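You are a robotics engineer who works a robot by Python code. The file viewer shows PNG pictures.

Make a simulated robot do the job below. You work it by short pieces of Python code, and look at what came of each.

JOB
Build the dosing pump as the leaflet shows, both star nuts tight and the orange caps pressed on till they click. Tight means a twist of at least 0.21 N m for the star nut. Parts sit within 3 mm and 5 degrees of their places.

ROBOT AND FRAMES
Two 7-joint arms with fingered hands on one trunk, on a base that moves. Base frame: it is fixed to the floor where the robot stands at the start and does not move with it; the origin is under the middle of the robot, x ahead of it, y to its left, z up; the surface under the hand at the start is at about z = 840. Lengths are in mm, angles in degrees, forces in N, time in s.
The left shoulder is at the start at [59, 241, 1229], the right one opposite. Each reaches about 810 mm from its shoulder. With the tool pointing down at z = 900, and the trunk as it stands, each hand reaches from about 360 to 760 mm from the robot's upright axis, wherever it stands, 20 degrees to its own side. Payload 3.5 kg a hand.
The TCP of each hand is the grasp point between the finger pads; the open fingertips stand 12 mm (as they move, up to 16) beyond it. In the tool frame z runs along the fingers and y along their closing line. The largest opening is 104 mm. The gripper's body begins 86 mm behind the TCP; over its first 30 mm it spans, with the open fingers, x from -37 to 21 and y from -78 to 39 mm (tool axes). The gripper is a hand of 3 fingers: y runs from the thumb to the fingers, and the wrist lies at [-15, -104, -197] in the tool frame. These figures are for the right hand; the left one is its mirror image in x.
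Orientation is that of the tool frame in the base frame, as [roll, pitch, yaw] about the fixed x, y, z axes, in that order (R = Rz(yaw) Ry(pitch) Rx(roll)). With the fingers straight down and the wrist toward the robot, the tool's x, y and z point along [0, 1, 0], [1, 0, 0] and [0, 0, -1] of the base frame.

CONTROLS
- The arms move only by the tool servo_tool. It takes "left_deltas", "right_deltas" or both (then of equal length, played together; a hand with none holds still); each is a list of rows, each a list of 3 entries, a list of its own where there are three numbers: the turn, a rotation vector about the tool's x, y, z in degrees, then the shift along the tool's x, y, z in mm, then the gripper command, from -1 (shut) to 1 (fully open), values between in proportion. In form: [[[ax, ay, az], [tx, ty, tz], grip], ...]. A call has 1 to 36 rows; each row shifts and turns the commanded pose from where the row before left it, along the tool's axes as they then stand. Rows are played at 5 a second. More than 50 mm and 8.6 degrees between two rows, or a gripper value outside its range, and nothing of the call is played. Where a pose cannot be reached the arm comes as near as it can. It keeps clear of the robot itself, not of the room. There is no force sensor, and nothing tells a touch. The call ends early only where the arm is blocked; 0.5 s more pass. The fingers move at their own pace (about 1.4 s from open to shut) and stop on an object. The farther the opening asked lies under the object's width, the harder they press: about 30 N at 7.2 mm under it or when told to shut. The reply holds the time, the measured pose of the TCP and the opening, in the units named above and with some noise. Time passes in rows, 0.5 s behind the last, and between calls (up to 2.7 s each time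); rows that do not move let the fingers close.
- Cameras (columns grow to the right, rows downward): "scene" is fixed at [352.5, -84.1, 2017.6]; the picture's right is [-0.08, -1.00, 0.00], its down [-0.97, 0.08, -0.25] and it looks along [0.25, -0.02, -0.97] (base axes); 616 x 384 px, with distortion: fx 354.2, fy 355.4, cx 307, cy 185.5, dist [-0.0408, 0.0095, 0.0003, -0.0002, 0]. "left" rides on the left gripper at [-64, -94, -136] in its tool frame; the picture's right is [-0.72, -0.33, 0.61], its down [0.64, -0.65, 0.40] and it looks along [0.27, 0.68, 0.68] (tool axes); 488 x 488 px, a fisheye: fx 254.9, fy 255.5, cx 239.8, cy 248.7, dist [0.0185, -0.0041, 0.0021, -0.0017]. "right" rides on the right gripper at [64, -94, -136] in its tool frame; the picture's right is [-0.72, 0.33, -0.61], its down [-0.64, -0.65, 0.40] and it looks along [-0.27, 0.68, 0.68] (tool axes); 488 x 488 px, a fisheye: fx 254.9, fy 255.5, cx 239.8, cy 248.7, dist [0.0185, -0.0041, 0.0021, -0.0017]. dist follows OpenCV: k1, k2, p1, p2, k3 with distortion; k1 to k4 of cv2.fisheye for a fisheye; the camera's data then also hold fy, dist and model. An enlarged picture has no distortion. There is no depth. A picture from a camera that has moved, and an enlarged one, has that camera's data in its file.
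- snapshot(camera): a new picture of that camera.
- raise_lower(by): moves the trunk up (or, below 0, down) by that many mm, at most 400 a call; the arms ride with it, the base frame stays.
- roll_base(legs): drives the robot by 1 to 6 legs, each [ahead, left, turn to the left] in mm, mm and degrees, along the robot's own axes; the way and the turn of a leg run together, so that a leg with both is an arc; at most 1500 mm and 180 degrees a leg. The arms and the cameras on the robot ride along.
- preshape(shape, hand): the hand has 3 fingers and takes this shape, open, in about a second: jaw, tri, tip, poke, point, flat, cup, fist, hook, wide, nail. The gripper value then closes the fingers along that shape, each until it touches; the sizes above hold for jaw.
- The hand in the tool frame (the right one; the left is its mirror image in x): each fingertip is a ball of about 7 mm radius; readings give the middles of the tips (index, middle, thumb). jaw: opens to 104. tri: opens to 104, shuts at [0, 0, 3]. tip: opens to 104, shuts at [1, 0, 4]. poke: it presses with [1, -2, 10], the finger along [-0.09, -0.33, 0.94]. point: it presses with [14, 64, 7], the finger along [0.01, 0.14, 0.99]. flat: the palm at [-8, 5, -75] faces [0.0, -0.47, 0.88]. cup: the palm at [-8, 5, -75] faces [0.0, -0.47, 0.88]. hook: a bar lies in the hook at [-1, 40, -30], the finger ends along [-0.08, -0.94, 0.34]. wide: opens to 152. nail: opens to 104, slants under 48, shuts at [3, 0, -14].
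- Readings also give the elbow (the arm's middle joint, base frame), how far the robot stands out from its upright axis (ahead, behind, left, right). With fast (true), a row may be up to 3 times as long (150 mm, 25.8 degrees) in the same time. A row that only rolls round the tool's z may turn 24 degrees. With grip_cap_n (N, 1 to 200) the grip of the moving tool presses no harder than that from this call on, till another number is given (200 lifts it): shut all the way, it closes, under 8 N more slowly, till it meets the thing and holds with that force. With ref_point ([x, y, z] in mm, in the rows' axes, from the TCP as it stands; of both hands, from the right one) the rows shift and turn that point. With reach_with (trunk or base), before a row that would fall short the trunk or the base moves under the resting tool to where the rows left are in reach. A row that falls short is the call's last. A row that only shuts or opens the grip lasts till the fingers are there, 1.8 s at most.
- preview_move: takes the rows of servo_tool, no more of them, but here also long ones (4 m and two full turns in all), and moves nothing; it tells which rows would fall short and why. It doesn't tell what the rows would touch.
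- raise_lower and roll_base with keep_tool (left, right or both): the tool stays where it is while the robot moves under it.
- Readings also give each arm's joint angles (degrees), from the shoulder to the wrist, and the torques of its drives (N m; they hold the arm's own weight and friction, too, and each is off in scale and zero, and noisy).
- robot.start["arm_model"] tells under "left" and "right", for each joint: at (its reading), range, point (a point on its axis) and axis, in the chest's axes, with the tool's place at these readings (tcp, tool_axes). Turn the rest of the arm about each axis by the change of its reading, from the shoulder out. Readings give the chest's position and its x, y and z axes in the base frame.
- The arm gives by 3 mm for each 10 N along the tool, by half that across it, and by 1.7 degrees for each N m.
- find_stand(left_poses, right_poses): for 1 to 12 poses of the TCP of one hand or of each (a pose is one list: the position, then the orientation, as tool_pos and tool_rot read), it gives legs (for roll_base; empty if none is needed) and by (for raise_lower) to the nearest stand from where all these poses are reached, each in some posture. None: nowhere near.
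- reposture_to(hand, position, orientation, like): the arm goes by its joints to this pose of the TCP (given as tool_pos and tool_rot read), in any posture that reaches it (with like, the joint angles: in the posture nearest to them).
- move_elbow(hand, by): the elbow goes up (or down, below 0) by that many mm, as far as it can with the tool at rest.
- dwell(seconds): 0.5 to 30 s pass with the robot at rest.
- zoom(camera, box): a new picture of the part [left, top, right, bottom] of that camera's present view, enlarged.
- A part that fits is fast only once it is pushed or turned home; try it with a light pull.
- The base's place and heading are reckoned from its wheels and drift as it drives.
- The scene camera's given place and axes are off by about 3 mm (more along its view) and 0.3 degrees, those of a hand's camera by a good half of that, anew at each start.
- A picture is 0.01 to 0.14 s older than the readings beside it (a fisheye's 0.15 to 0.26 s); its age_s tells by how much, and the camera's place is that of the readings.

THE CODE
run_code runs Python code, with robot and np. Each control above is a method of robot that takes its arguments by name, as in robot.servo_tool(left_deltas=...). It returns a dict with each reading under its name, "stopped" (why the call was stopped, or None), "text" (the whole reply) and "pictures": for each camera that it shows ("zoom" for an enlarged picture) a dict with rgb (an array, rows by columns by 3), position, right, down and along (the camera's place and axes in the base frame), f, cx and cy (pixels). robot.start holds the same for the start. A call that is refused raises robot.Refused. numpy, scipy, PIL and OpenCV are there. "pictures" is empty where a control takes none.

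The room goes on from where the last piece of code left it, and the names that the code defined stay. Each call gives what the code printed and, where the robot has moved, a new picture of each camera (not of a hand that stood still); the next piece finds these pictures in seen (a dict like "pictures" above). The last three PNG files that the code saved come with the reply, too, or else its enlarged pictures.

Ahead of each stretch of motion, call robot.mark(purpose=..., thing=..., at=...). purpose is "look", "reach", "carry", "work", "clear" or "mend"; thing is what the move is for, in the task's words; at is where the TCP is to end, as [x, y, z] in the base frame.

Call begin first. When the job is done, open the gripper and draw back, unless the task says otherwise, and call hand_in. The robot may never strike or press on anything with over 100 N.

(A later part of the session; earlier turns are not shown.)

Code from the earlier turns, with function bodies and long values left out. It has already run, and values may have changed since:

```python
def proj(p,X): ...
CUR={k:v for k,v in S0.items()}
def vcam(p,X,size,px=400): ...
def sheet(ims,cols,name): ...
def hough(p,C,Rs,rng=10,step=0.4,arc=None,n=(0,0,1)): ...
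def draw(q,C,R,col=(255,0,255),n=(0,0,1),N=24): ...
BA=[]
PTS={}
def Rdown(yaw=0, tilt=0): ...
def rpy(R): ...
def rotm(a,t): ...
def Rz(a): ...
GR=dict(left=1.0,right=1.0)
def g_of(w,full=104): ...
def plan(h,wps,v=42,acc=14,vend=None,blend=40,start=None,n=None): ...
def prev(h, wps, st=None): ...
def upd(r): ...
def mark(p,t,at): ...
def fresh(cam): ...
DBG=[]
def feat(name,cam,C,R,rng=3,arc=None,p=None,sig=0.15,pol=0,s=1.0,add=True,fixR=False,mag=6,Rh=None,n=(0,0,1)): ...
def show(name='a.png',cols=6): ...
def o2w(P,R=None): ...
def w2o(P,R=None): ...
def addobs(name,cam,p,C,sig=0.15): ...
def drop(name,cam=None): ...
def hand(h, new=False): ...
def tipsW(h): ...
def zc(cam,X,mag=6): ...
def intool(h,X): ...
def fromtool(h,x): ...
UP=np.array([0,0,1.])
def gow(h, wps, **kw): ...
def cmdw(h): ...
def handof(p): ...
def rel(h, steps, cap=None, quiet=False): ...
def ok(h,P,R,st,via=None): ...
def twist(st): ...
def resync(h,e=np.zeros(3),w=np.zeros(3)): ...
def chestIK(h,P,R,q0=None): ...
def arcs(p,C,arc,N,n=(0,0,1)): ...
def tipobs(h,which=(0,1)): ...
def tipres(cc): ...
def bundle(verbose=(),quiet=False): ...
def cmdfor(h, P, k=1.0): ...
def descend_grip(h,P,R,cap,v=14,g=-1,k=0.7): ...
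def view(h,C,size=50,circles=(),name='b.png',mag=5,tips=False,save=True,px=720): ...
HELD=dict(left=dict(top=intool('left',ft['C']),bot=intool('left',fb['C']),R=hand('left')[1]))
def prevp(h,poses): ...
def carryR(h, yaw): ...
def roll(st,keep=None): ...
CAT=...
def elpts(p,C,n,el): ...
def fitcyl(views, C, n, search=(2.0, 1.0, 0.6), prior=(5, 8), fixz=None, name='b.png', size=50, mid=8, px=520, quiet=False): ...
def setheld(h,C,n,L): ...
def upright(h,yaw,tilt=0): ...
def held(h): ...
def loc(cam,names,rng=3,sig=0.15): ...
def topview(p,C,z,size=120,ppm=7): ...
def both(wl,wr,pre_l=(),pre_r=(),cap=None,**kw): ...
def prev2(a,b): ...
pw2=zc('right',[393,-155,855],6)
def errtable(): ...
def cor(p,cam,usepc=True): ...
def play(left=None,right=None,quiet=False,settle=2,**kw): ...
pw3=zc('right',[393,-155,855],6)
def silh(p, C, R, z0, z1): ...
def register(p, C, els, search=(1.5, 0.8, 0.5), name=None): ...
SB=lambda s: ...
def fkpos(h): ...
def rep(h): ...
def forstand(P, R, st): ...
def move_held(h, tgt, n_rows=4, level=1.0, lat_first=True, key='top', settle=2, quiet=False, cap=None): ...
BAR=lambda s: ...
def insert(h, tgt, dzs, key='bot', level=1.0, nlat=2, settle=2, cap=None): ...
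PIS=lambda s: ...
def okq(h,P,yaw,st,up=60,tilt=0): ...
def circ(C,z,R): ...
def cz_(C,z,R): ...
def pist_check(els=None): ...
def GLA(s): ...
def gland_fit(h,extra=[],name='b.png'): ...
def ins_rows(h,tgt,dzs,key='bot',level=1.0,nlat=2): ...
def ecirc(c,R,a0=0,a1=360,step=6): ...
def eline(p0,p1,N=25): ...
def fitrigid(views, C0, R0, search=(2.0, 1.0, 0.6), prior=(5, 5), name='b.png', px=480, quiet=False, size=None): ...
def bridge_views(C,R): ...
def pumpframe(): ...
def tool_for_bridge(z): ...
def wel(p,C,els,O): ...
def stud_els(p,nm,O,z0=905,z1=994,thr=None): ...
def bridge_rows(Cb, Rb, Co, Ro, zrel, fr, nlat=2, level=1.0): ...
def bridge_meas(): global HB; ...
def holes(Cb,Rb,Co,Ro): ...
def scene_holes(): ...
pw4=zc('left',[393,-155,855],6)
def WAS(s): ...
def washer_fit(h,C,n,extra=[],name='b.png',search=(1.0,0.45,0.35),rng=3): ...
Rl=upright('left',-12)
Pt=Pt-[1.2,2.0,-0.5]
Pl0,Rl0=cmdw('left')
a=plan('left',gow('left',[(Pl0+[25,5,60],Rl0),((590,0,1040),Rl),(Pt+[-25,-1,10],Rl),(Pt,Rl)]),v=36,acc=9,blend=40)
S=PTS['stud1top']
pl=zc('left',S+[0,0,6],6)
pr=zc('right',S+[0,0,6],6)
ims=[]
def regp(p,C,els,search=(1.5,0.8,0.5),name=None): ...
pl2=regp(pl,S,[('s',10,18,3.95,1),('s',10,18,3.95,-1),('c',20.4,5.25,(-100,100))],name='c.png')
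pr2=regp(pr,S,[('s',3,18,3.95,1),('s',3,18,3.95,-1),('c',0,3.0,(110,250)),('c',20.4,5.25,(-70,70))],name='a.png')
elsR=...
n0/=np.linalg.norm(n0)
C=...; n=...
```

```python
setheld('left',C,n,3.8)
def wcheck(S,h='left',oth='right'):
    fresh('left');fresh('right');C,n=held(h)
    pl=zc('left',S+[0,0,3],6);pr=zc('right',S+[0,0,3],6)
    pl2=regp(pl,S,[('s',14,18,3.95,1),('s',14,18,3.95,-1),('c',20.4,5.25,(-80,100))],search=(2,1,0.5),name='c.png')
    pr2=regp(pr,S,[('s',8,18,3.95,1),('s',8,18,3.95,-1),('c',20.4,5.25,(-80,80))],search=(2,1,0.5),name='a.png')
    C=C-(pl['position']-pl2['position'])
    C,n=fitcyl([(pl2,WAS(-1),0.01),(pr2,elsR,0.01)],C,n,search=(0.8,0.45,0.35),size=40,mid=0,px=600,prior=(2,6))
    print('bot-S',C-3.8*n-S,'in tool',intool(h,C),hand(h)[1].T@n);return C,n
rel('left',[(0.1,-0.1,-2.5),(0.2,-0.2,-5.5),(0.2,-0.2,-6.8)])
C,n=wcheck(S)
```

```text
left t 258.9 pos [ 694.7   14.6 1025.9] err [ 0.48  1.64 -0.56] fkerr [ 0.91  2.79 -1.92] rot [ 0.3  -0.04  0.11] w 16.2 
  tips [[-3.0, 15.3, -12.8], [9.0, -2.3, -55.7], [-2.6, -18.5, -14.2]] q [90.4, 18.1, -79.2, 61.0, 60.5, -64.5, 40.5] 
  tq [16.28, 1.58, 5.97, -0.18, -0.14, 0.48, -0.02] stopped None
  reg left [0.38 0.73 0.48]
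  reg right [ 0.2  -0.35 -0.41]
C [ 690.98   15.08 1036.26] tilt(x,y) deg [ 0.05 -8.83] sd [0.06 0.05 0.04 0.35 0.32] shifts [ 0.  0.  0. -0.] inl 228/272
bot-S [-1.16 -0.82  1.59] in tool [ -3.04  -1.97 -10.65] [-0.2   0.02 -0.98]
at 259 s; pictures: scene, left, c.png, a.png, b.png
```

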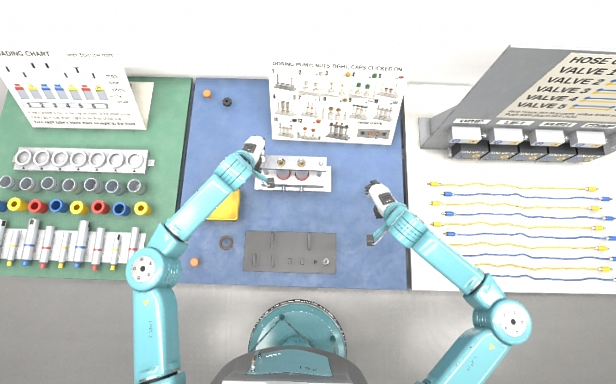

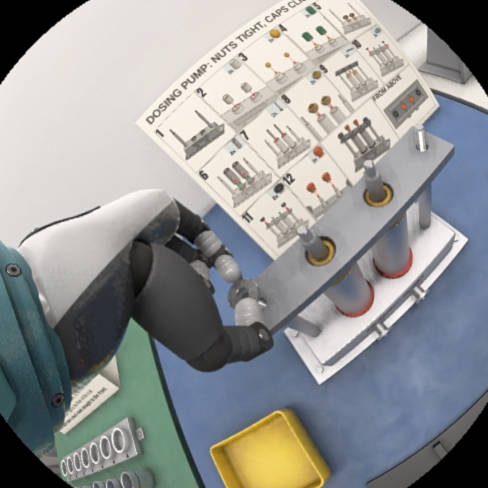

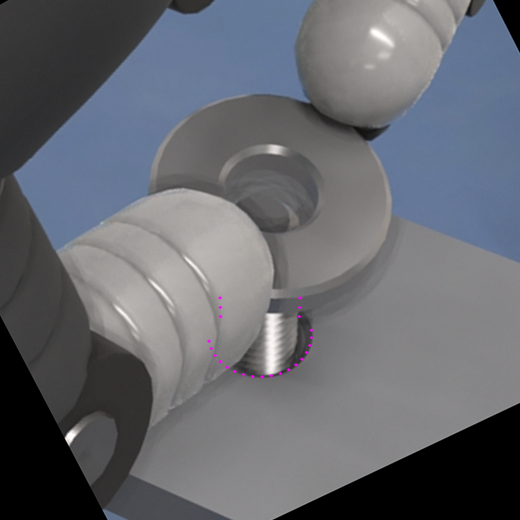

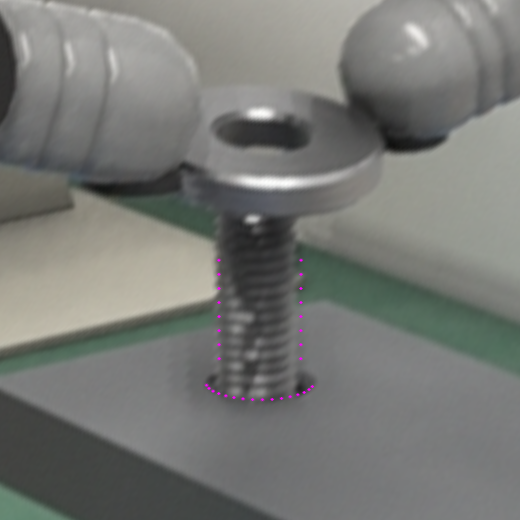

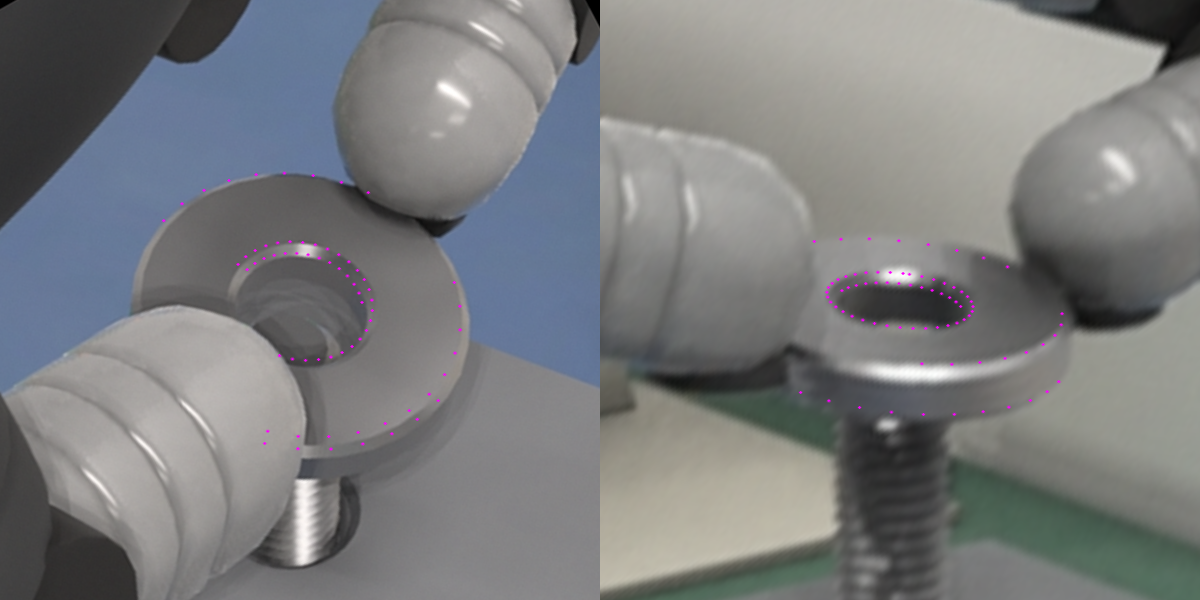

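```python
pl=zc('left',S+[0,0,3],6);pr=zc('right',S+[0,0,3],6)
SH=S+[0.75,-0.2,0]
def stud_reg(p,S,SH,left,name):
    O=S.copy()
    els=wel(p,S,[('s',14,18,3.9,1)] if left else [('s',8,18,3.9,1),('s',8,18,3.9,-1)],O)+wel(p,SH,[('c',20.4,5.25,(-40,100) if left else (-85,85))],O)
    Co,_=fitrigid([(p,els,0.01)],O,np.eye(3),search=(1.5,0.8,0.5),prior=(2,0.001),name=name,quiet=True)
    v=S-p['position'];v/=np.linalg.norm(v);d=Co-O;d-=v*(d@v);q=dict(p);q['position']=p['position']-d;print('  reg',d);return q
pl2=stud_reg(pl,S,SH,True,None);pr2=stud_reg(pr,S,SH,False,None)
n0=np.array([-0.03,-0.24,1.0]);n0/=np.linalg.norm(n0)
C,n=fitcyl([(pl2,WAS(-1),0.01),(pr2,elsR,0.01)],C+[0.2,-0.2,-0.1],n0,search=(0.7,0.45,0.35),size=40,mid=0,px=600,prior=(2,6))
print('bot-S',C-3.8*n-S,'in tool',intool('left',C),hand('left')[1].T@n)
```

```text
reg [-0.39  0.63 -0.13]
  reg [-0.16 -0.03 -0.44]
C [ 691.71   15.34 1035.94] tilt(x,y) deg [-3.84 -8.51] sd [0.05 0.05 0.04 0.38 0.32] shifts [ 0.  0.  0. -0.] inl 230/265
bot-S [-0.17 -0.58  1.28] in tool [ -2.62  -1.31 -10.36] [-0.21 -0.04 -0.98]
at 259 s; pictures: b.png
```

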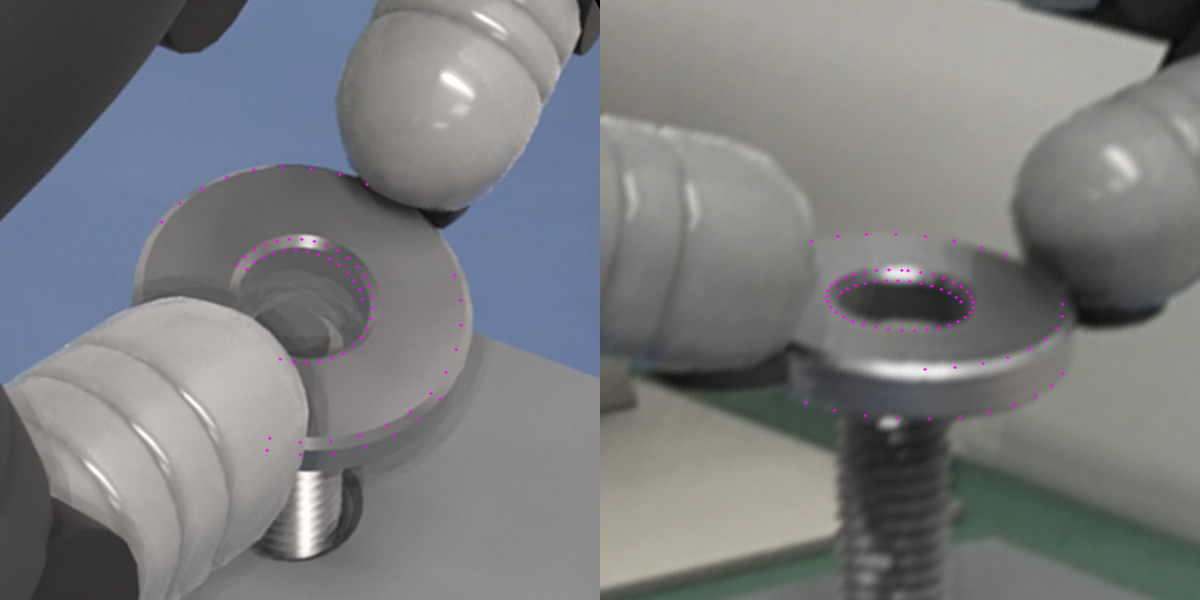

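```python
rel('left',[(0.2,0.7,-0.5),(0.2,0.8,-2.5),(0.2,0.8,-5),(0.2,0.8,-8.5)])
fresh('left');fresh('right')
sheet([vcam(zc(c,S,6),S-[0,0,4],50,600)['rgb'] for c in('left','right')],2,'a.png')
```

```text
left t 260.2 pos [ 695.   16. 1017.] err [ 0.57  2.23 -0.96] fkerr [ 1.31  2.96 -1.1 ] rot [ 0.3  -0.04  0.11] w 16.2 
  tips [[-3.4, 15.4, -14.1], [9.0, -2.3, -55.7], [-2.6, -18.5, -14.2]] q [89.6, 18.2, -79.3, 60.9, 60.0, -63.7, 40.6] 
  tq [16.96, 1.19, 5.89, -0.41, -0.13, 0.4, 0.01] stopped None
at 260 s; pictures: scene, left, a.png
```

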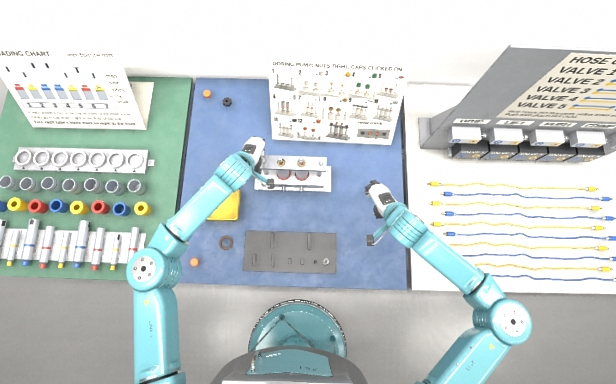

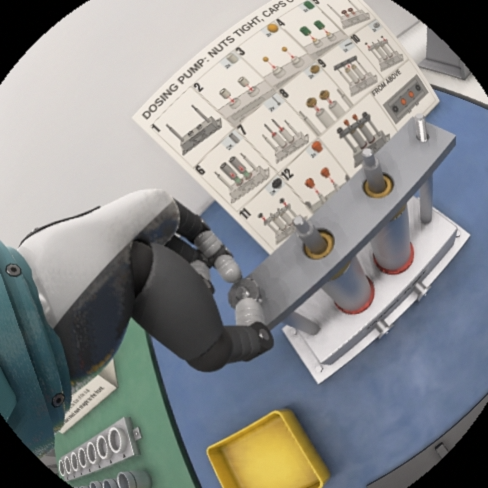

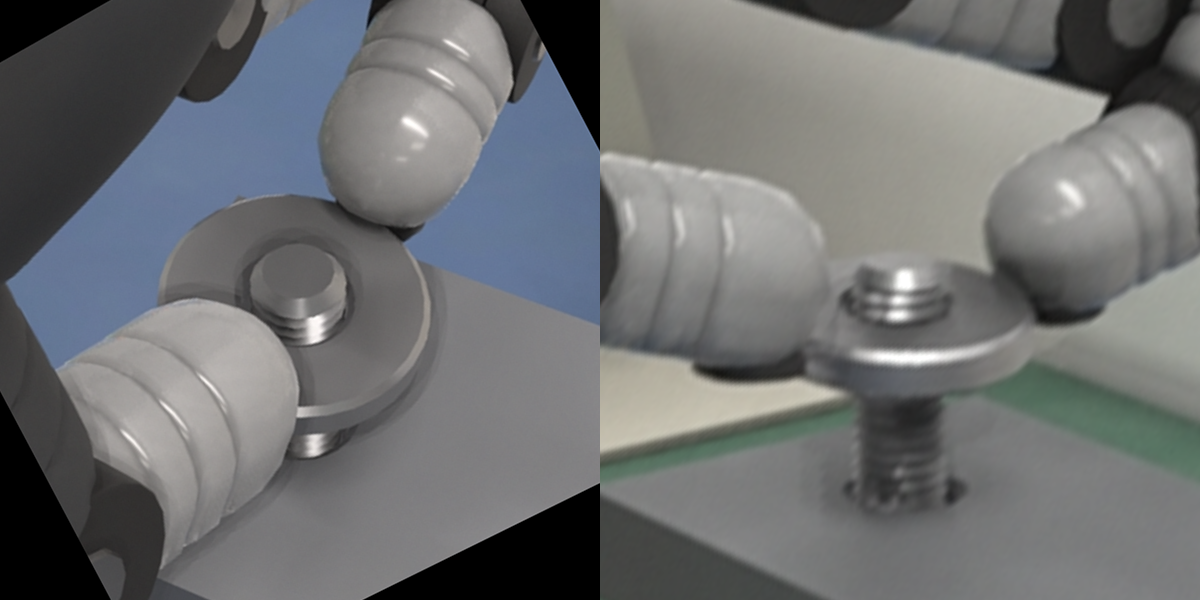

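```python
fresh('scene');ps=zc('scene',[393,-155,855],6)
for nm in('pw2','pw2s','pw3','pw4'):print(nm,globals()[nm]['position'],globals()[nm].get('cam'))
C0=np.array([393.3,-155.5,856.]);n0=np.array([np.sin(.65)*.5,np.sin(.65)*.866,np.cos(.65)])
ims=[]
for p in(ps,pw2,pw3,pw4):
    q=vcam(p,C0,44,480);draw(q,C0,10.9,n=n0,N=36);draw(q,C0,4.9,n=n0,N=18);ims.append(q['rgb'])
sheet(ims,4,'a.png')
```

```text
pw2 [ 349.91  -95.27 1023.22] right
pw2s [ 352.76  -87.66 2016.85] scene
pw3 [ 294.82 -143.21 1024.69] right
pw4 [ 312.63 -113.76 1048.21] left
at 260 s; pictures: a.png
```

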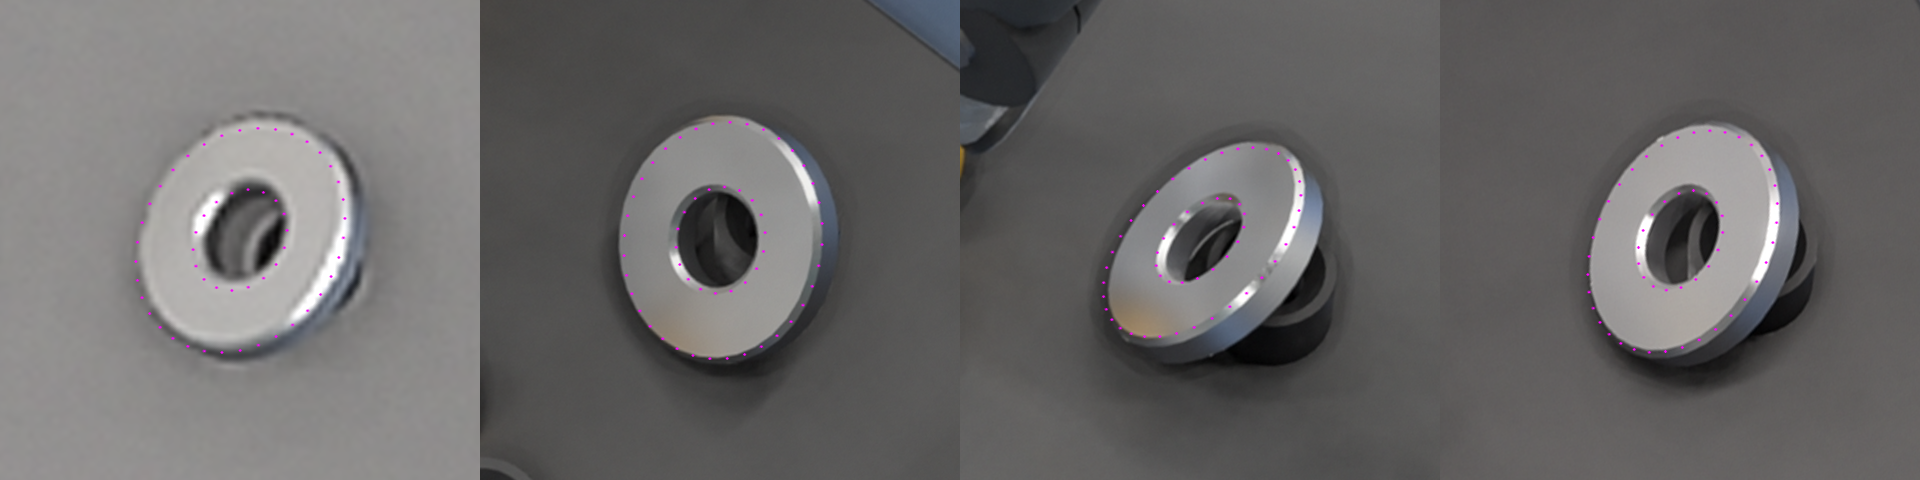

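```python
WF=[('c',0,10.9,(-180,180)),('c',0,4.9,(-180,180))]
W2,nW2=fitcyl([(ps,WF,0.15),(pw2,WF,0.3),(pw3,WF,0.3),(pw4,WF,0.2)],C0+[0.5,0,0.2],n0,search=(0.6,0.4,0.3),size=44,mid=0,px=480,prior=(2,8))
tl=np.degrees(np.arccos(nW2[2]));hd=np.degrees(np.arctan2(nW2[1],nW2[0]));print(W2,nW2,'tilt',tl,'heading',hd)
sl=np.array([np.cos(np.radians(hd))*nW2[2],np.sin(np.radians(hd))*nW2[2],-np.sin(np.radians(tl))])
print('lowest',W2-3.3*nW2+11.5*sl,'mid',W2-1.9*nW2)
for t in (tl,tl-10,tl-20):
    Rw=rotm(np.cross(UP,nW2)/np.linalg.norm(np.cross(UP,nW2)),np.radians(t))@Rdown(hd-90)
    Pw=W2-Rw@np.array([-2,-1.3,-12.5]);print(t,Pw,prev('left',[w2o(np.array([480,-100,1000.]),Rdown(-25)),w2o(Pw-Rw[:,2]*40,Rw),w2o(Pw,Rw)])['text'].split('\n')[0][:200])
print(okq('left',(673,-158,1003),-30,None,40),okq('left',(673,-158,1003),-15,None,40),okq('left',(673,-158,1003),-45,None,40))
```

```text
C [ 394.03 -155.65  855.42] tilt(x,y) deg [16.18 33.32] sd [0.13 0.12 0.38 0.23 0.24] shifts [ 0.14  0.   -0.15 -0.21 -0.15 -0.1  -0.08  0.04] inl 532/561
[ 394.03 -155.65  855.42] [0.28 0.58 0.76] tilt 40.27188834187024 heading 64.09470865300895
lowest [ 396.93 -149.67  845.47] mid [ 393.49 -156.75  853.97]
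40.27188834187024 [ 392.33 -162.11  844.59] every row is in reach
30.271888341870238 [ 393.2  -160.33  843.62] every row is in reach
20.271888341870238 [ 394.13 -158.42  843.  ] every row is in reach
X(row 2: the arm is stretched; short by X(row 2: joint 2 at its end (1 is at th X(row 1: the arm is stretched; short by
at 260 s; pictures: scene, b.png
```

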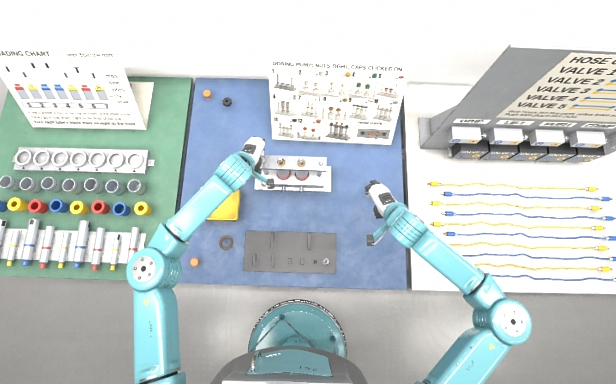

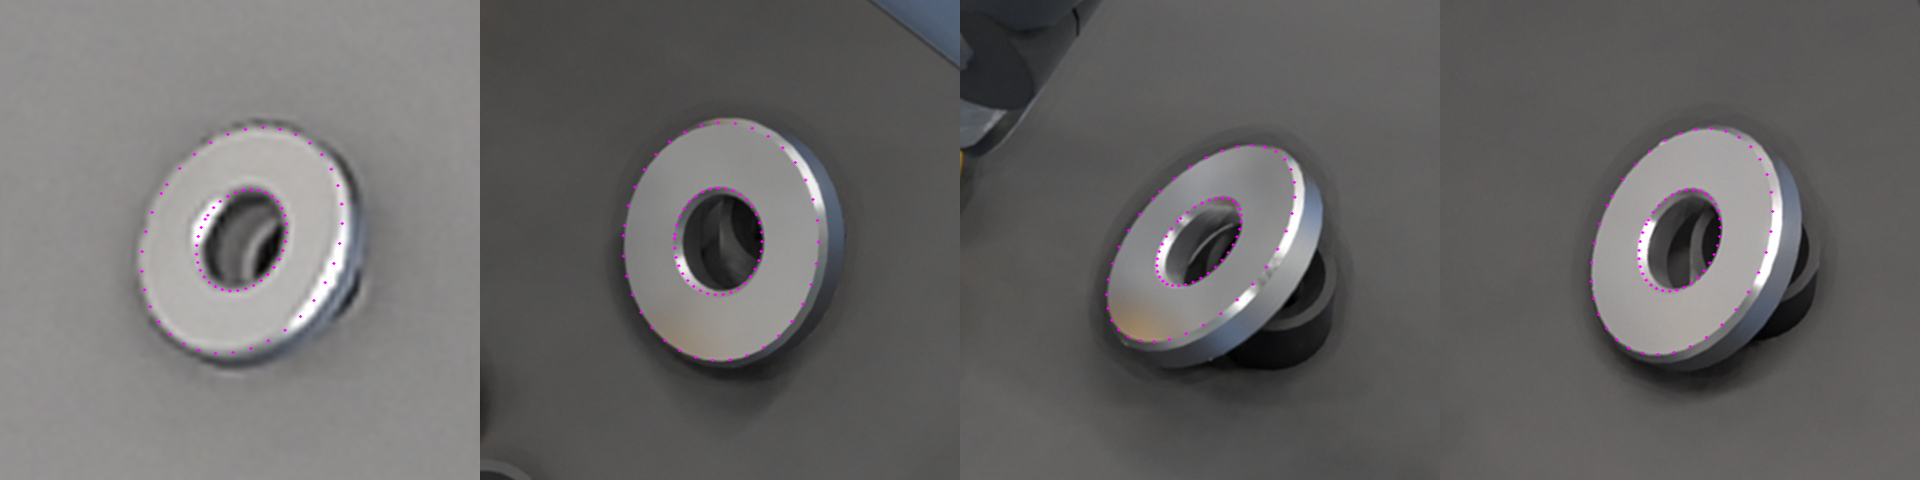

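```python
W2m=W2-1.9*nW2;ax=np.cross(UP,nW2);ax/=np.linalg.norm(ax)
for t in(0,10,20):
    Rw=rotm(ax,np.radians(t))@Rdown(hd-90);Pw=W2m-Rw@np.array([0.7,0,3.8])
    out=[]
    for yw in(-26,-10,10):
        Rp_=Rz(yw+26)@rotm(ax,np.radians(t-tl))@Rdown(hd-90);S2=PTS['stud2top']
        out.append(prev('right',[w2o(Pw+[0,0,60],Rw),w2o(Pw,Rw),w2o(Pw+[0,0,60],Rw),w2o(S2+[-60,-10,30],Rp_),w2o(S2+[0,0,10],Rp_),w2o(S2+[0,0,-12],Rp_)])['text'].split('\n')[0][:110])
    print(t,out)
def camat(h,P,R):
    p=dict(cor(CUR[h],h));Ph,Rh=hand(h);M=R@Rh.T
    p['position']=np.array(P)+M@(p['position']-Ph)
    for k in('right','down','along'):p[k]=M@p[k]
    return p
for P,y in(((545,75,1010),-50),((560,60,1000),-55),((520,60,990),-55)):
    p=camat('left',P,Rdown(y));print(P,y,np.round(proj(p,np.array([W2,PTS['stud2top'],PTS['nutB']]))).tolist(),okq('left',P,y,None,30))
```

```text
0 ['every row is in reach', 'every row is in reach', 'every row is in reach']
10 ['every row is in reach', 'every row is in reach', 'every row is in reach']
20 ['every row is in reach', 'every row is in reach', 'every row is in reach']
(545, 75, 1010) -50 [[436.0, 155.0], [200.0, 120.0], [301.0, 115.0]] ok
(560, 60, 1000) -55 [[433.0, 151.0], [187.0, 128.0], [290.0, 121.0]] ok
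(520, 60, 990) -55 [[405.0, 153.0], [164.0, 137.0], [270.0, 125.0]] ok
at 260 s; pictures: scene
```

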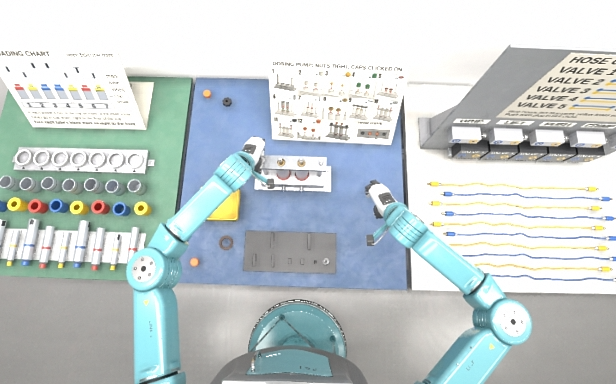

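```python
g0=GR['left']
mark('carry','first washer',cmdw('left')[0]+[0,0,-11.5])
rel('left',[((0,0,-4.5),g0),((0,0,-9),g0),((0,0,-11.5),g0),((0,0,-11.5),g_of(36))])
fresh('left');fresh('right')
sheet([vcam(zc(c,S-[0,0,12],6),S-[0,0,14],56,600)['rgb'] for c in('left','right')],2,'a.png')
```

```text
left t 262.3 pos [ 694.8   15.3 1006.2] err [ 0.37  1.52 -0.26] fkerr [ 1.07  1.64 -1.42] rot [ 0.3  -0.04  0.11] w 34.3 
  tips [[-1.9, 24.8, -12.8], [9.4, -4.6, -47.4], [-1.9, -25.6, -15.5]] q [88.4, 18.0, -79.5, 60.7, 59.1, -62.6, 40.9] 
  tq [16.67, 1.0, 5.77, -0.29, -0.1, 0.37, 0.02] stopped None
at 262 s; pictures: scene, left, a.png
```

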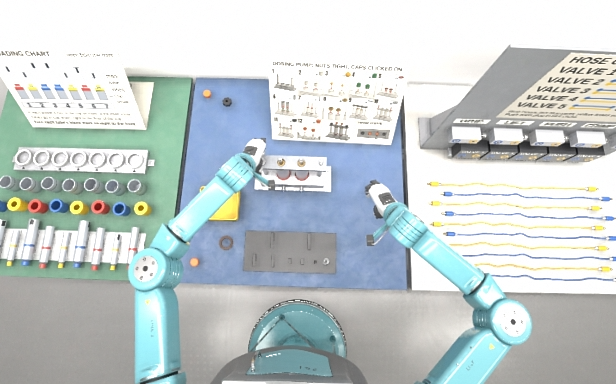

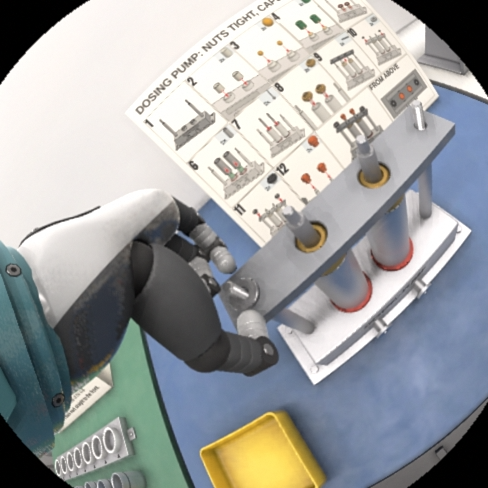

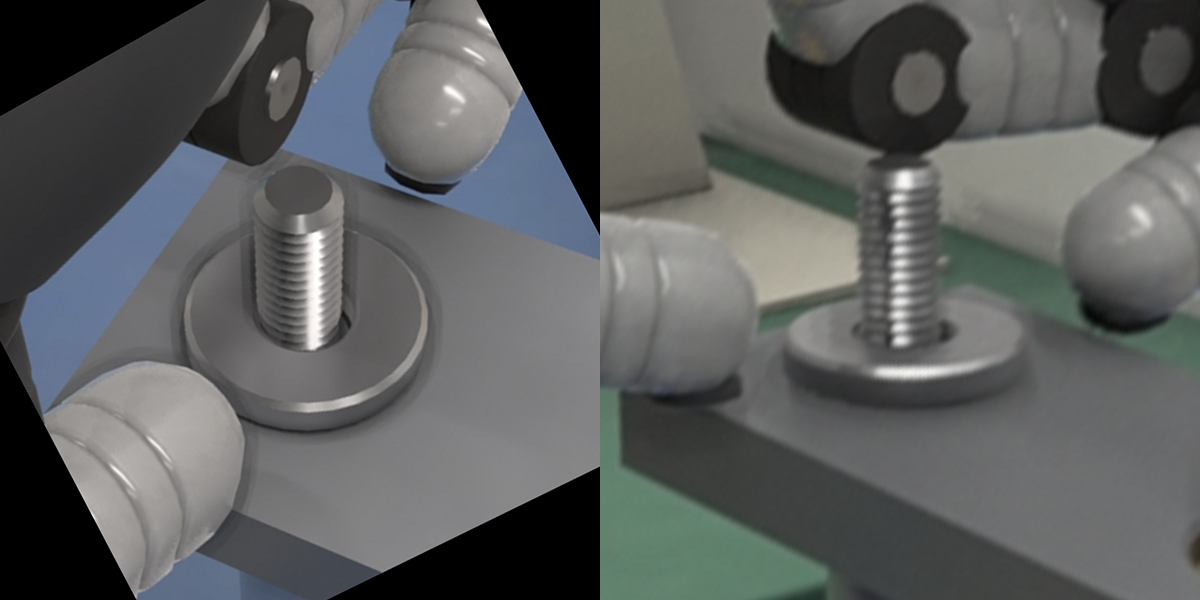

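```python
Pl0,Rl0=cmdw('left')
Rw=rotm(ax,np.radians(15))@Rdown(hd-90);Pw=W2m-Rw@np.array([0.7,0,3.8]);Ph_=Pw-Rw[:,2]*55
a,b=both([(Pl0+[0,0,45],Rl0),((620,45,1050),Rdown(-30)),((530,65,1000),Rdown(-48))],[((450,-215,975),Rdown(-12),g_of(80)),(Ph_,Rw,1)],v=36,blend=25)
print(len(a),prev2(a,b))
mark('reach','second washer',Ph_)
play(left=a,right=b,settle=1)
upd(robot.preshape(shape='tip',hand='right'));GR['right']=1.0;rep('right')
DBG.clear();fresh('left');fresh('right')
loc('left',['stud2top','nutB','tip1','tip2'],rng=2.5)
for c in('left','right'):feat('cup1',c,PTS['cup1'],5.9,3,add=False)
show()
```

```text
10 every row is in reach
left 
left t 265.0 pos [532.3  66.1 999.9] err [ 0.62  2.66 -0.46] fkerr [ 0.68  3.33 -1.29] rot [ 0.61  0.19 -0.07] w 34.7 
  tips [[-1.9, 24.8, -12.8], [9.4, -4.6, -47.4], [-1.9, -25.6, -15.5]] q [84.5, 48.0, -80.5, 108.3, 70.8, -58.4, 20.1] 
  tq [13.12, 1.41, 6.94, -0.99, 0.06, 0.38, 0.02] stopped None
right t 265.0 pos [ 402.8 -145.   912.7] err [ 2.1  -0.36  1.55] fkerr [1.83 0.29 0.71] rot [-0.08 -0.08  0.06] w 97.4 
  tips [[6.1, 56.7, 2.6], [-11.0, 59.1, 3.6], [0.6, -60.6, 1.2]] q [89.1, 12.6, -107.3, 114.0, -128.2, 108.0, -61.5] 
  tq [11.39, -0.64, 5.31, 1.17, -0.67, 0.34, 0.12] stopped None
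right t 265.9 pos [ 402.7 -145.   912.7] err [ 2.   -0.36  1.55] fkerr [ 2.19 -0.01  1.07] rot [ 0.01 -0.12  0.06] w 98.5 
  tips [[0.9, 57.6, 1.5], [-8.8, -3.1, -41.8], [0.6, -60.6, 1.2]] q [89.1, 12.7, -107.2, 114.0, -128.2, 108.0, -61.6] 
  tq [11.96, -0.94, 5.2, 0.81, -0.6, 0.37, 0.14] stopped None
stud2top  left  [ 669.7  -156.8  1030.76] R 2.37 rms 0.18 n 47/70
   dropped
nutB      left  [ 620.42 -330.8   861.63] R 4.01 rms 0.17 n 70/72
tip1      left  [ 683.2   -38.51 1042.68] R 3.12 rms 0.19 n 44/57
tip2      left  [ 678.45 -100.69 1042.  ] R 2.42 rms 0.18 n 50/69
cup1      left  [ 395.38 -123.13  852.25] R 5.54 rms 0.15 n 58/72
cup1      right [ 394.48 -119.19  852.25] R 5.89 rms 0.14 n 53/65
at 266 s; pictures: scene, right, left, a.png
```

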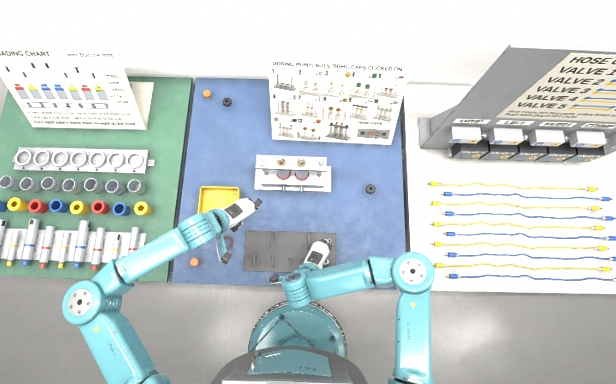

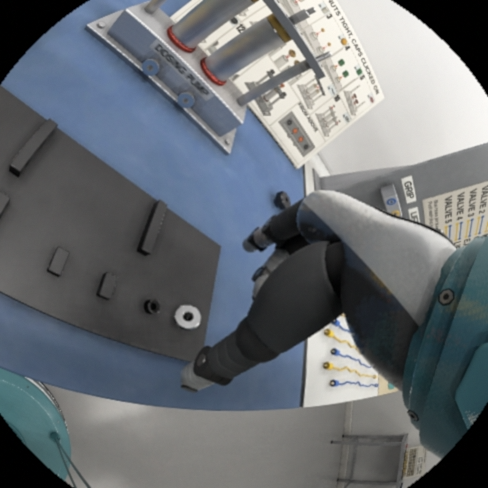

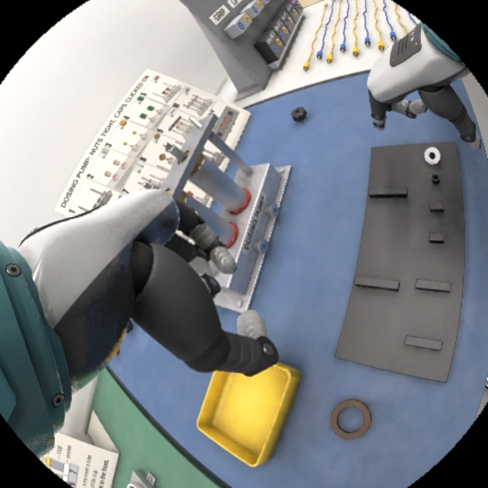

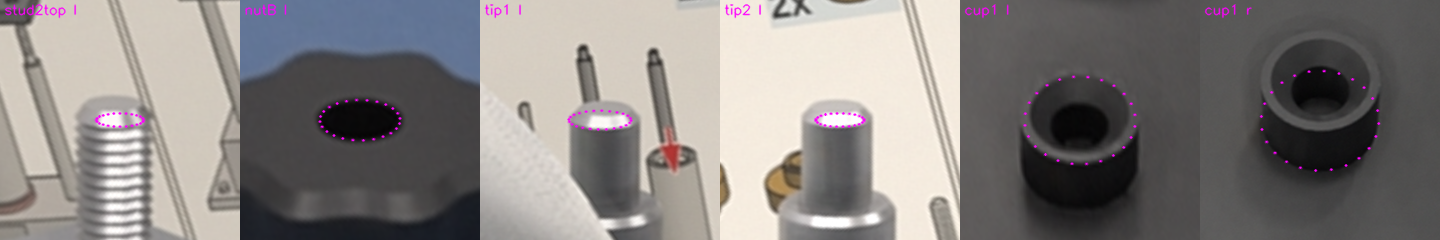

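```python
drop('tip1','left');drop('tip2','left')
def wloc(h,C,n,els=WF,name='b.png'):
    # washer as this camera sees it (its range held near the guess)
    p=zc(h,C,6);C1=hough(p,C,[4.9,10.9],3,0.25,None,n)
    C2,n2=fitcyl([(p,els,0.01)],C1,n,search=(0.6,0.4,0.3),size=50,mid=0,px=600,prior=(1.0,3),name=name);return C2,n2
Cw,nw_=wloc('right',W2,nW2);print(Cw-W2)
err=hand('right')[0]-cmdw('right')[0]-(Cw-W2);print('err',err)
Pc=Pw-Rw[:,2]*16-err*0.9
b=plan('right',gow('right',[(Pc,Rw,g_of(36))]),n=6,v=14,acc=6,vend=3)
play(right=b,settle=3)
fresh('right');fresh('left')
Cw,nw_=wloc('right',W2,nW2,els=[('c',0,10.9,(-150,30)),('c',0,4.9,(-180,180))]);print(Cw-W2,'mid in tool',intool('right',Cw-1.9*nw_))
view('left',W2+[0,0,10],90,mag=6,name='a.png')
```

```text
C [ 394.45 -155.98  856.02] tilt(x,y) deg [16.55 33.41] sd [0.12 0.46 0.57 0.73 0.89] shifts [-0. -0.] inl 138/141
[ 0.42 -0.33  0.6 ]
err [ 1.35 -0.67  1.06]
right t 268.1 pos [ 396.5 -151.9  873. ] err [1.45 1.17 0.48] fkerr [ 2.72 -0.12  1.01] rot [ 0.01 -0.12  0.06] w 34.0 
  tips [[0.9, 21.0, 4.0], [-9.5, -4.3, -47.7], [-0.5, -24.0, 1.5]] q [87.1, 12.3, -113.2, 112.3, -131.6, 103.5, -58.7] 
  tq [11.99, -0.95, 5.13, 1.09, -0.57, 0.42, 0.14] stopped None
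C [ 393.79 -155.02  855.9 ] tilt(x,y) deg [15.83 34.33] sd [0.18 0.54 0.55 0.88 1.09] shifts [-0. -0.] inl 106/106
[-0.23  0.62  0.48] mid in tool [-0.54 -0.15 19.31]
at 268 s; pictures: scene, right, b.png, a.png
```

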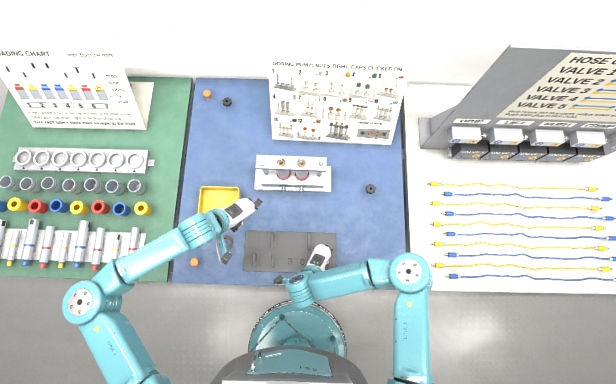

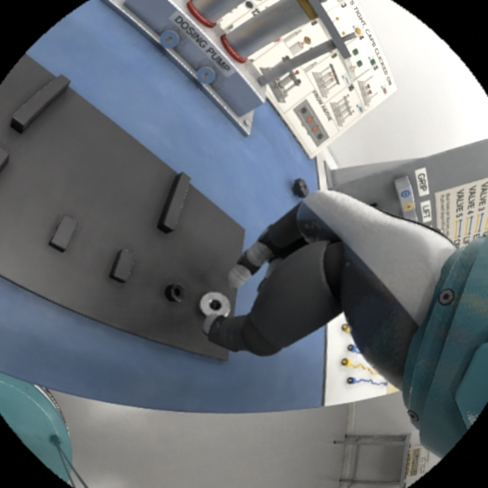

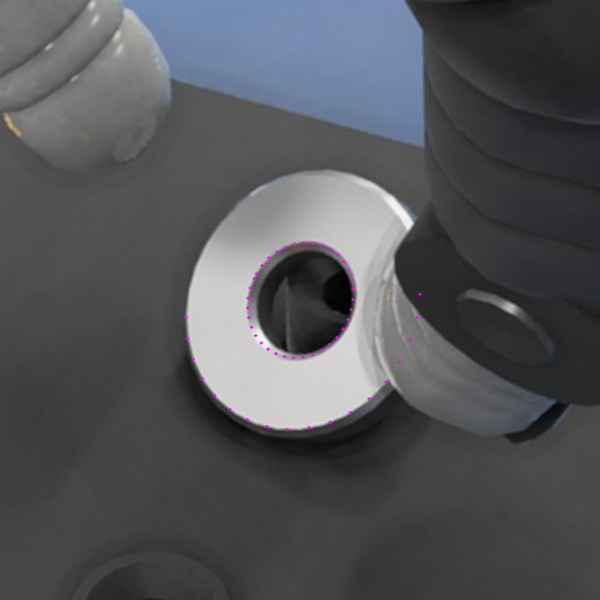

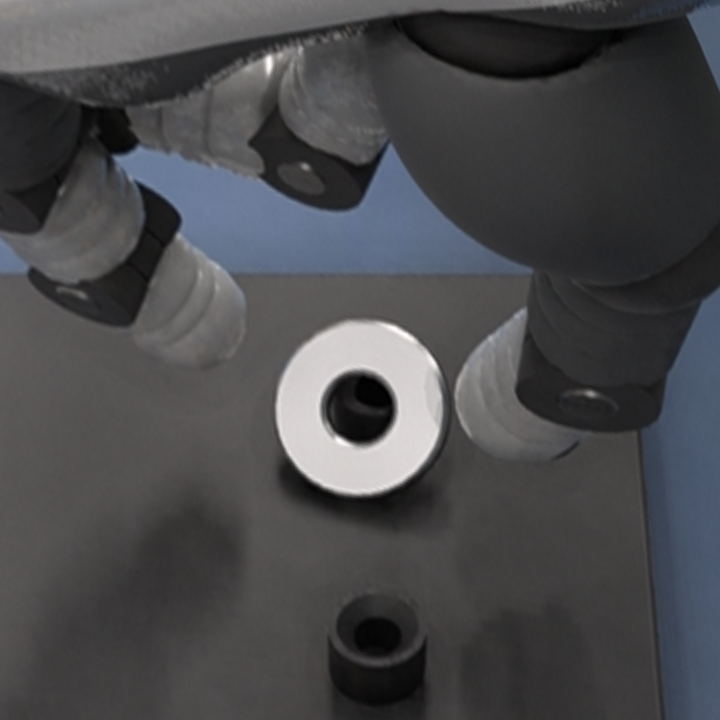

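```python
Pr0,Rr0=cmdw('right');d=hand('right')[1]@(intool('right',Cw-1.9*nw_)-[0.4,-0.7,3.3]);print(d)
b=plan('right',gow('right',[(Pr0+d,Rr0)]),v=9,acc=6,vend=2.5,n=4)
mark('reach','second washer',Pr0+d)
play(right=b,settle=3)
fresh('right');fresh('left')
Cw,nw_=wloc('right',W2,nW2,els=[('c',0,10.9,(-100,20)),('c',0,10.9,(150,200)),('c',0,4.9,(-180,180))]);print(Cw-W2,'mid in tool',intool('right',Cw-1.9*nw_))
view('left',W2+[0,0,0],70,mag=6,name='a.png')
```

```text
[ -1.63  -4.78 -15.23]
right t 269.6 pos [ 395.4 -158.4  859.1] err [ 2.   -0.56  1.82] fkerr [ 2.36 -0.44  1.78] rot [ 0.01 -0.12  0.06] w 34.0 
  tips [[0.0, 24.8, 5.0], [-8.7, -4.6, -47.0], [0.3, -26.0, 3.2]] q [85.8, 12.7, -114.8, 111.6, -133.3, 102.2, -58.2] 
  tq [11.63, -1.19, 5.05, 1.27, -0.55, 0.43, 0.13] stopped None
C [ 394.34 -155.48  855.88] tilt(x,y) deg [16.02 33.53] sd [0.19 0.56 0.52 0.8  1.07] shifts [ 0. -0.] inl 104/104
[0.31 0.17 0.46] mid in tool [ 1.09 -1.04  4.04]
at 270 s; pictures: scene, right, b.png, a.png
```

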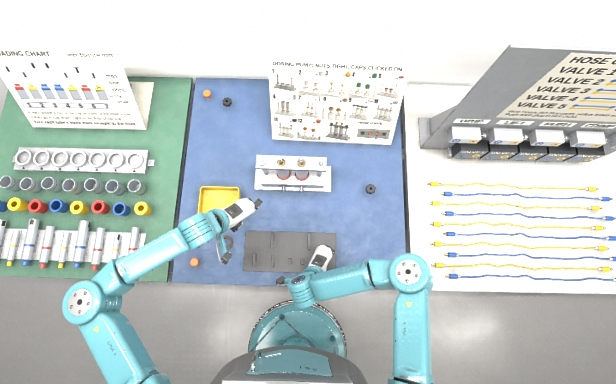

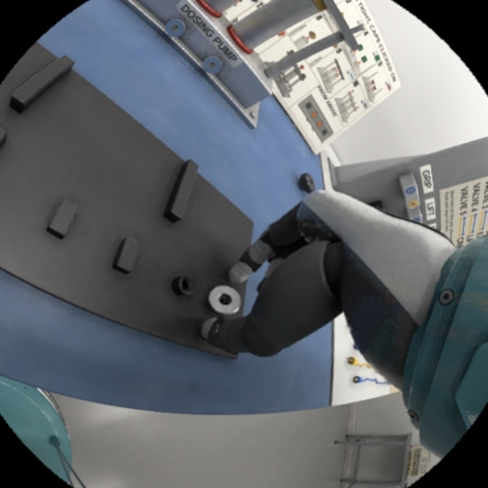

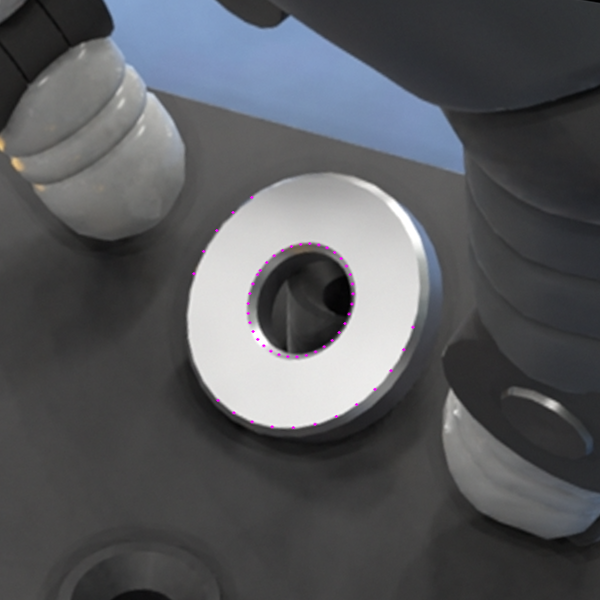

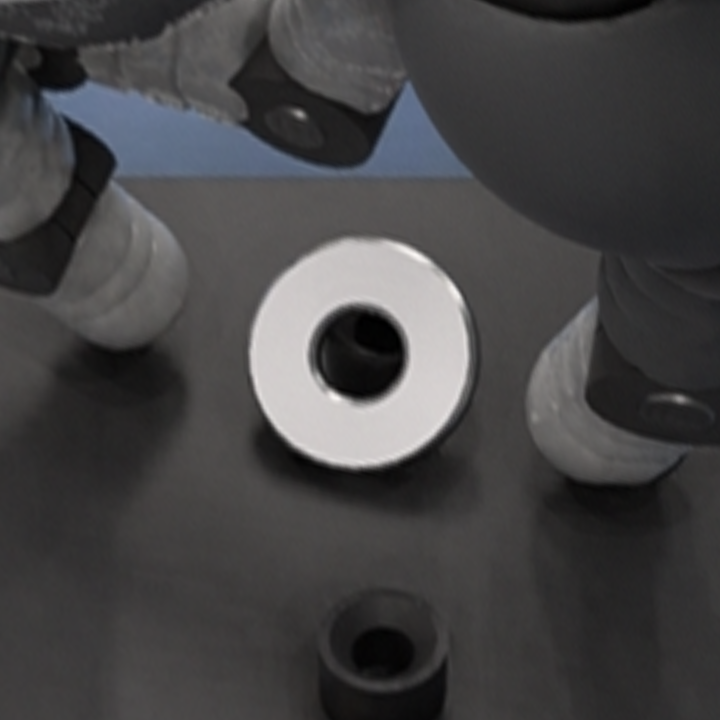

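```python
Rh=hand('right')[1];d=Rh@np.array([0.8,0,0.7]);g0=GR['right']
rel('right',[(d,g0),(d,-1)],cap=6)
fresh('right');fresh('left')
sheet([view('right',W2,60,mag=6,save=False,px=600),view('left',W2,60,mag=6,save=False,px=600)],2,'a.png')
```

```text
right t 271.1 pos [ 395.  -157.7  857.5] err [ 1.33 -0.39  1.1 ] fkerr [ 2.58 -1.16  2.23] rot [ 0.01 -0.12  0.06] w 16.8 
  tips [[0.7, 14.8, 4.2], [-8.5, -3.4, -50.3], [0.4, -18.1, 2.9]] q [85.8, 12.7, -114.9, 111.5, -133.4, 102.1, -58.2] 
  tq [11.47, -0.85, 4.91, 1.22, -0.45, 0.35, 0.11] stopped None
at 271 s; pictures: scene, right, a.png
```

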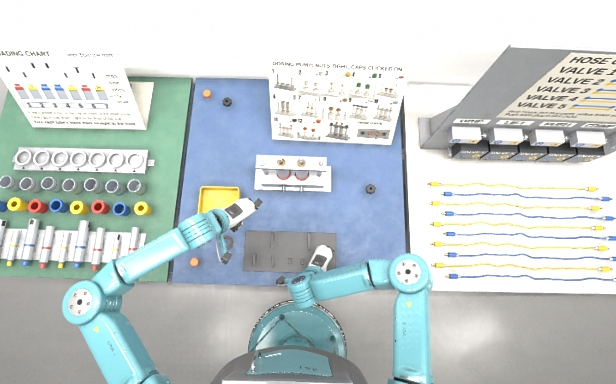

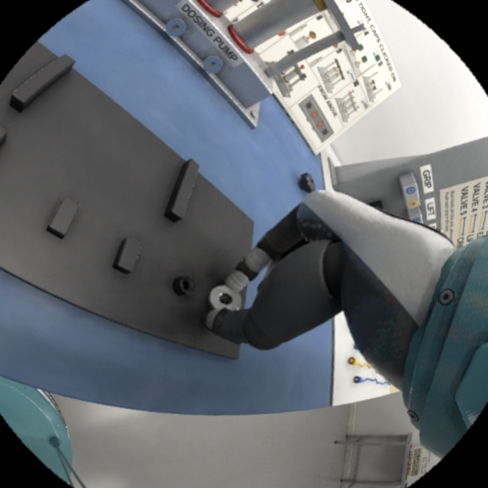

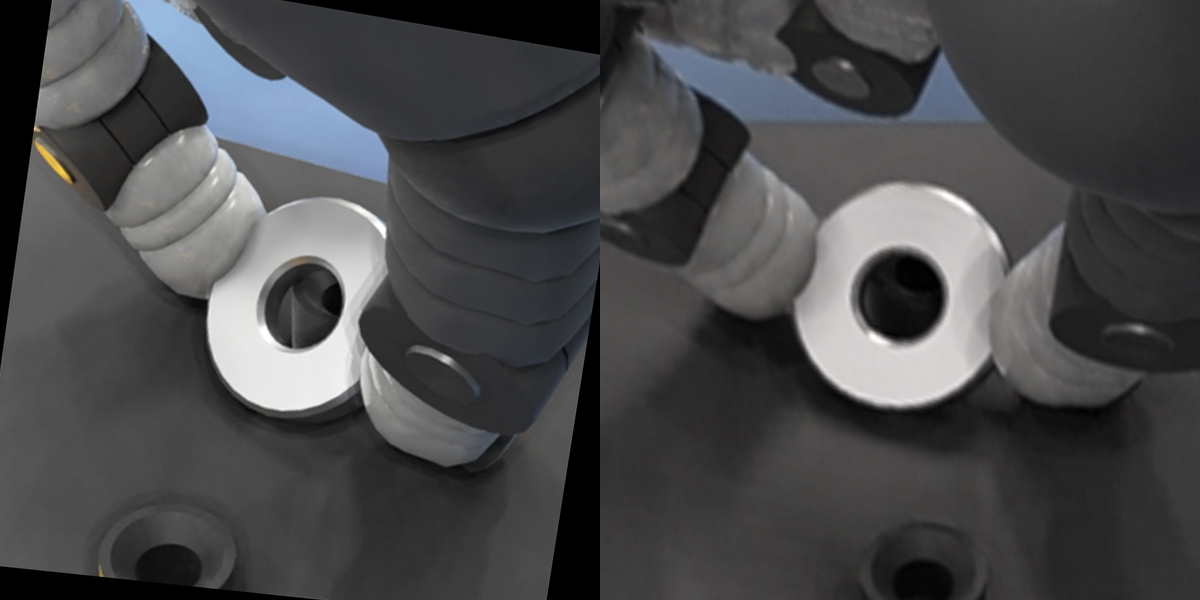

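```python
Ph,Rh=hand('right');nt=Rh.T@nW2;mid=np.array([0.5,-1.0,3.8])
HELD['right']=dict(top=mid+1.9*nt,bot=mid-1.9*nt,n=nt,L=3.8);print(HELD['right'])
S2=PTS['stud2top'].copy()
Rr=upright('right',-8);Pt=S2+[0,0,11]-Rr@HELD['right']['bot']-[1.5,0,2];print(Pt,rpy(Rr))
Pr0,Rr0=cmdw('right')
b=plan('right',gow('right',[(Pr0+[4,9,40],Rr0),((560,-160,1035),Rr),(Pt+[-30,0,10],Rr),(Pt,Rr)]),v=36,acc=8,blend=35)
print(len(b),prevp('right',b))
mark('carry','second washer',Pt)
play(right=b,settle=3)
fresh('left');fresh('right');C,n=held('right');print(C,n)
ims=[]
for c in('right','left'):
    q=vcam(zc(c,S2+[0,0,6],6),S2+[0,0,3],60,640);draw(q,S2,3.0,N=24);draw(q,C,10.9,n=n,N=36);ims.append(q['rgb'])
sheet(ims,2,'a.png')
```

```text
{'top': array([ 1.31, -0.99,  2.08]), 'bot': array([-0.31, -1.01,  5.52]), 'n': array([ 0.43,  0.  , -0.9 ]), 'L': 3.8}
[ 672.42 -160.57 1044.89] [179.71537606220238, -25.2919918456878, 82.0638610623965]
17 every row is in reach
right t 275.2 pos [ 673.8 -161.1 1045.9] err [0.62 1.63 0.78] fkerr [0.21 0.83 1.37] rot [-0.44 -0.04  0.02] w 16.6 
  tips [[-0.5, 15.6, 4.4], [-8.3, -3.4, -52.6], [0.4, -18.1, 2.9]] q [96.9, 24.2, -92.9, 68.7, -105.4, 46.4, -117.9] 
  tq [16.17, -0.45, 5.92, 0.17, -0.43, -0.66, 0.16] stopped None
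[ 671.76 -156.79 1044.53] [-0.    0.01  1.  ]
at 275 s; pictures: scene, right, a.png
```

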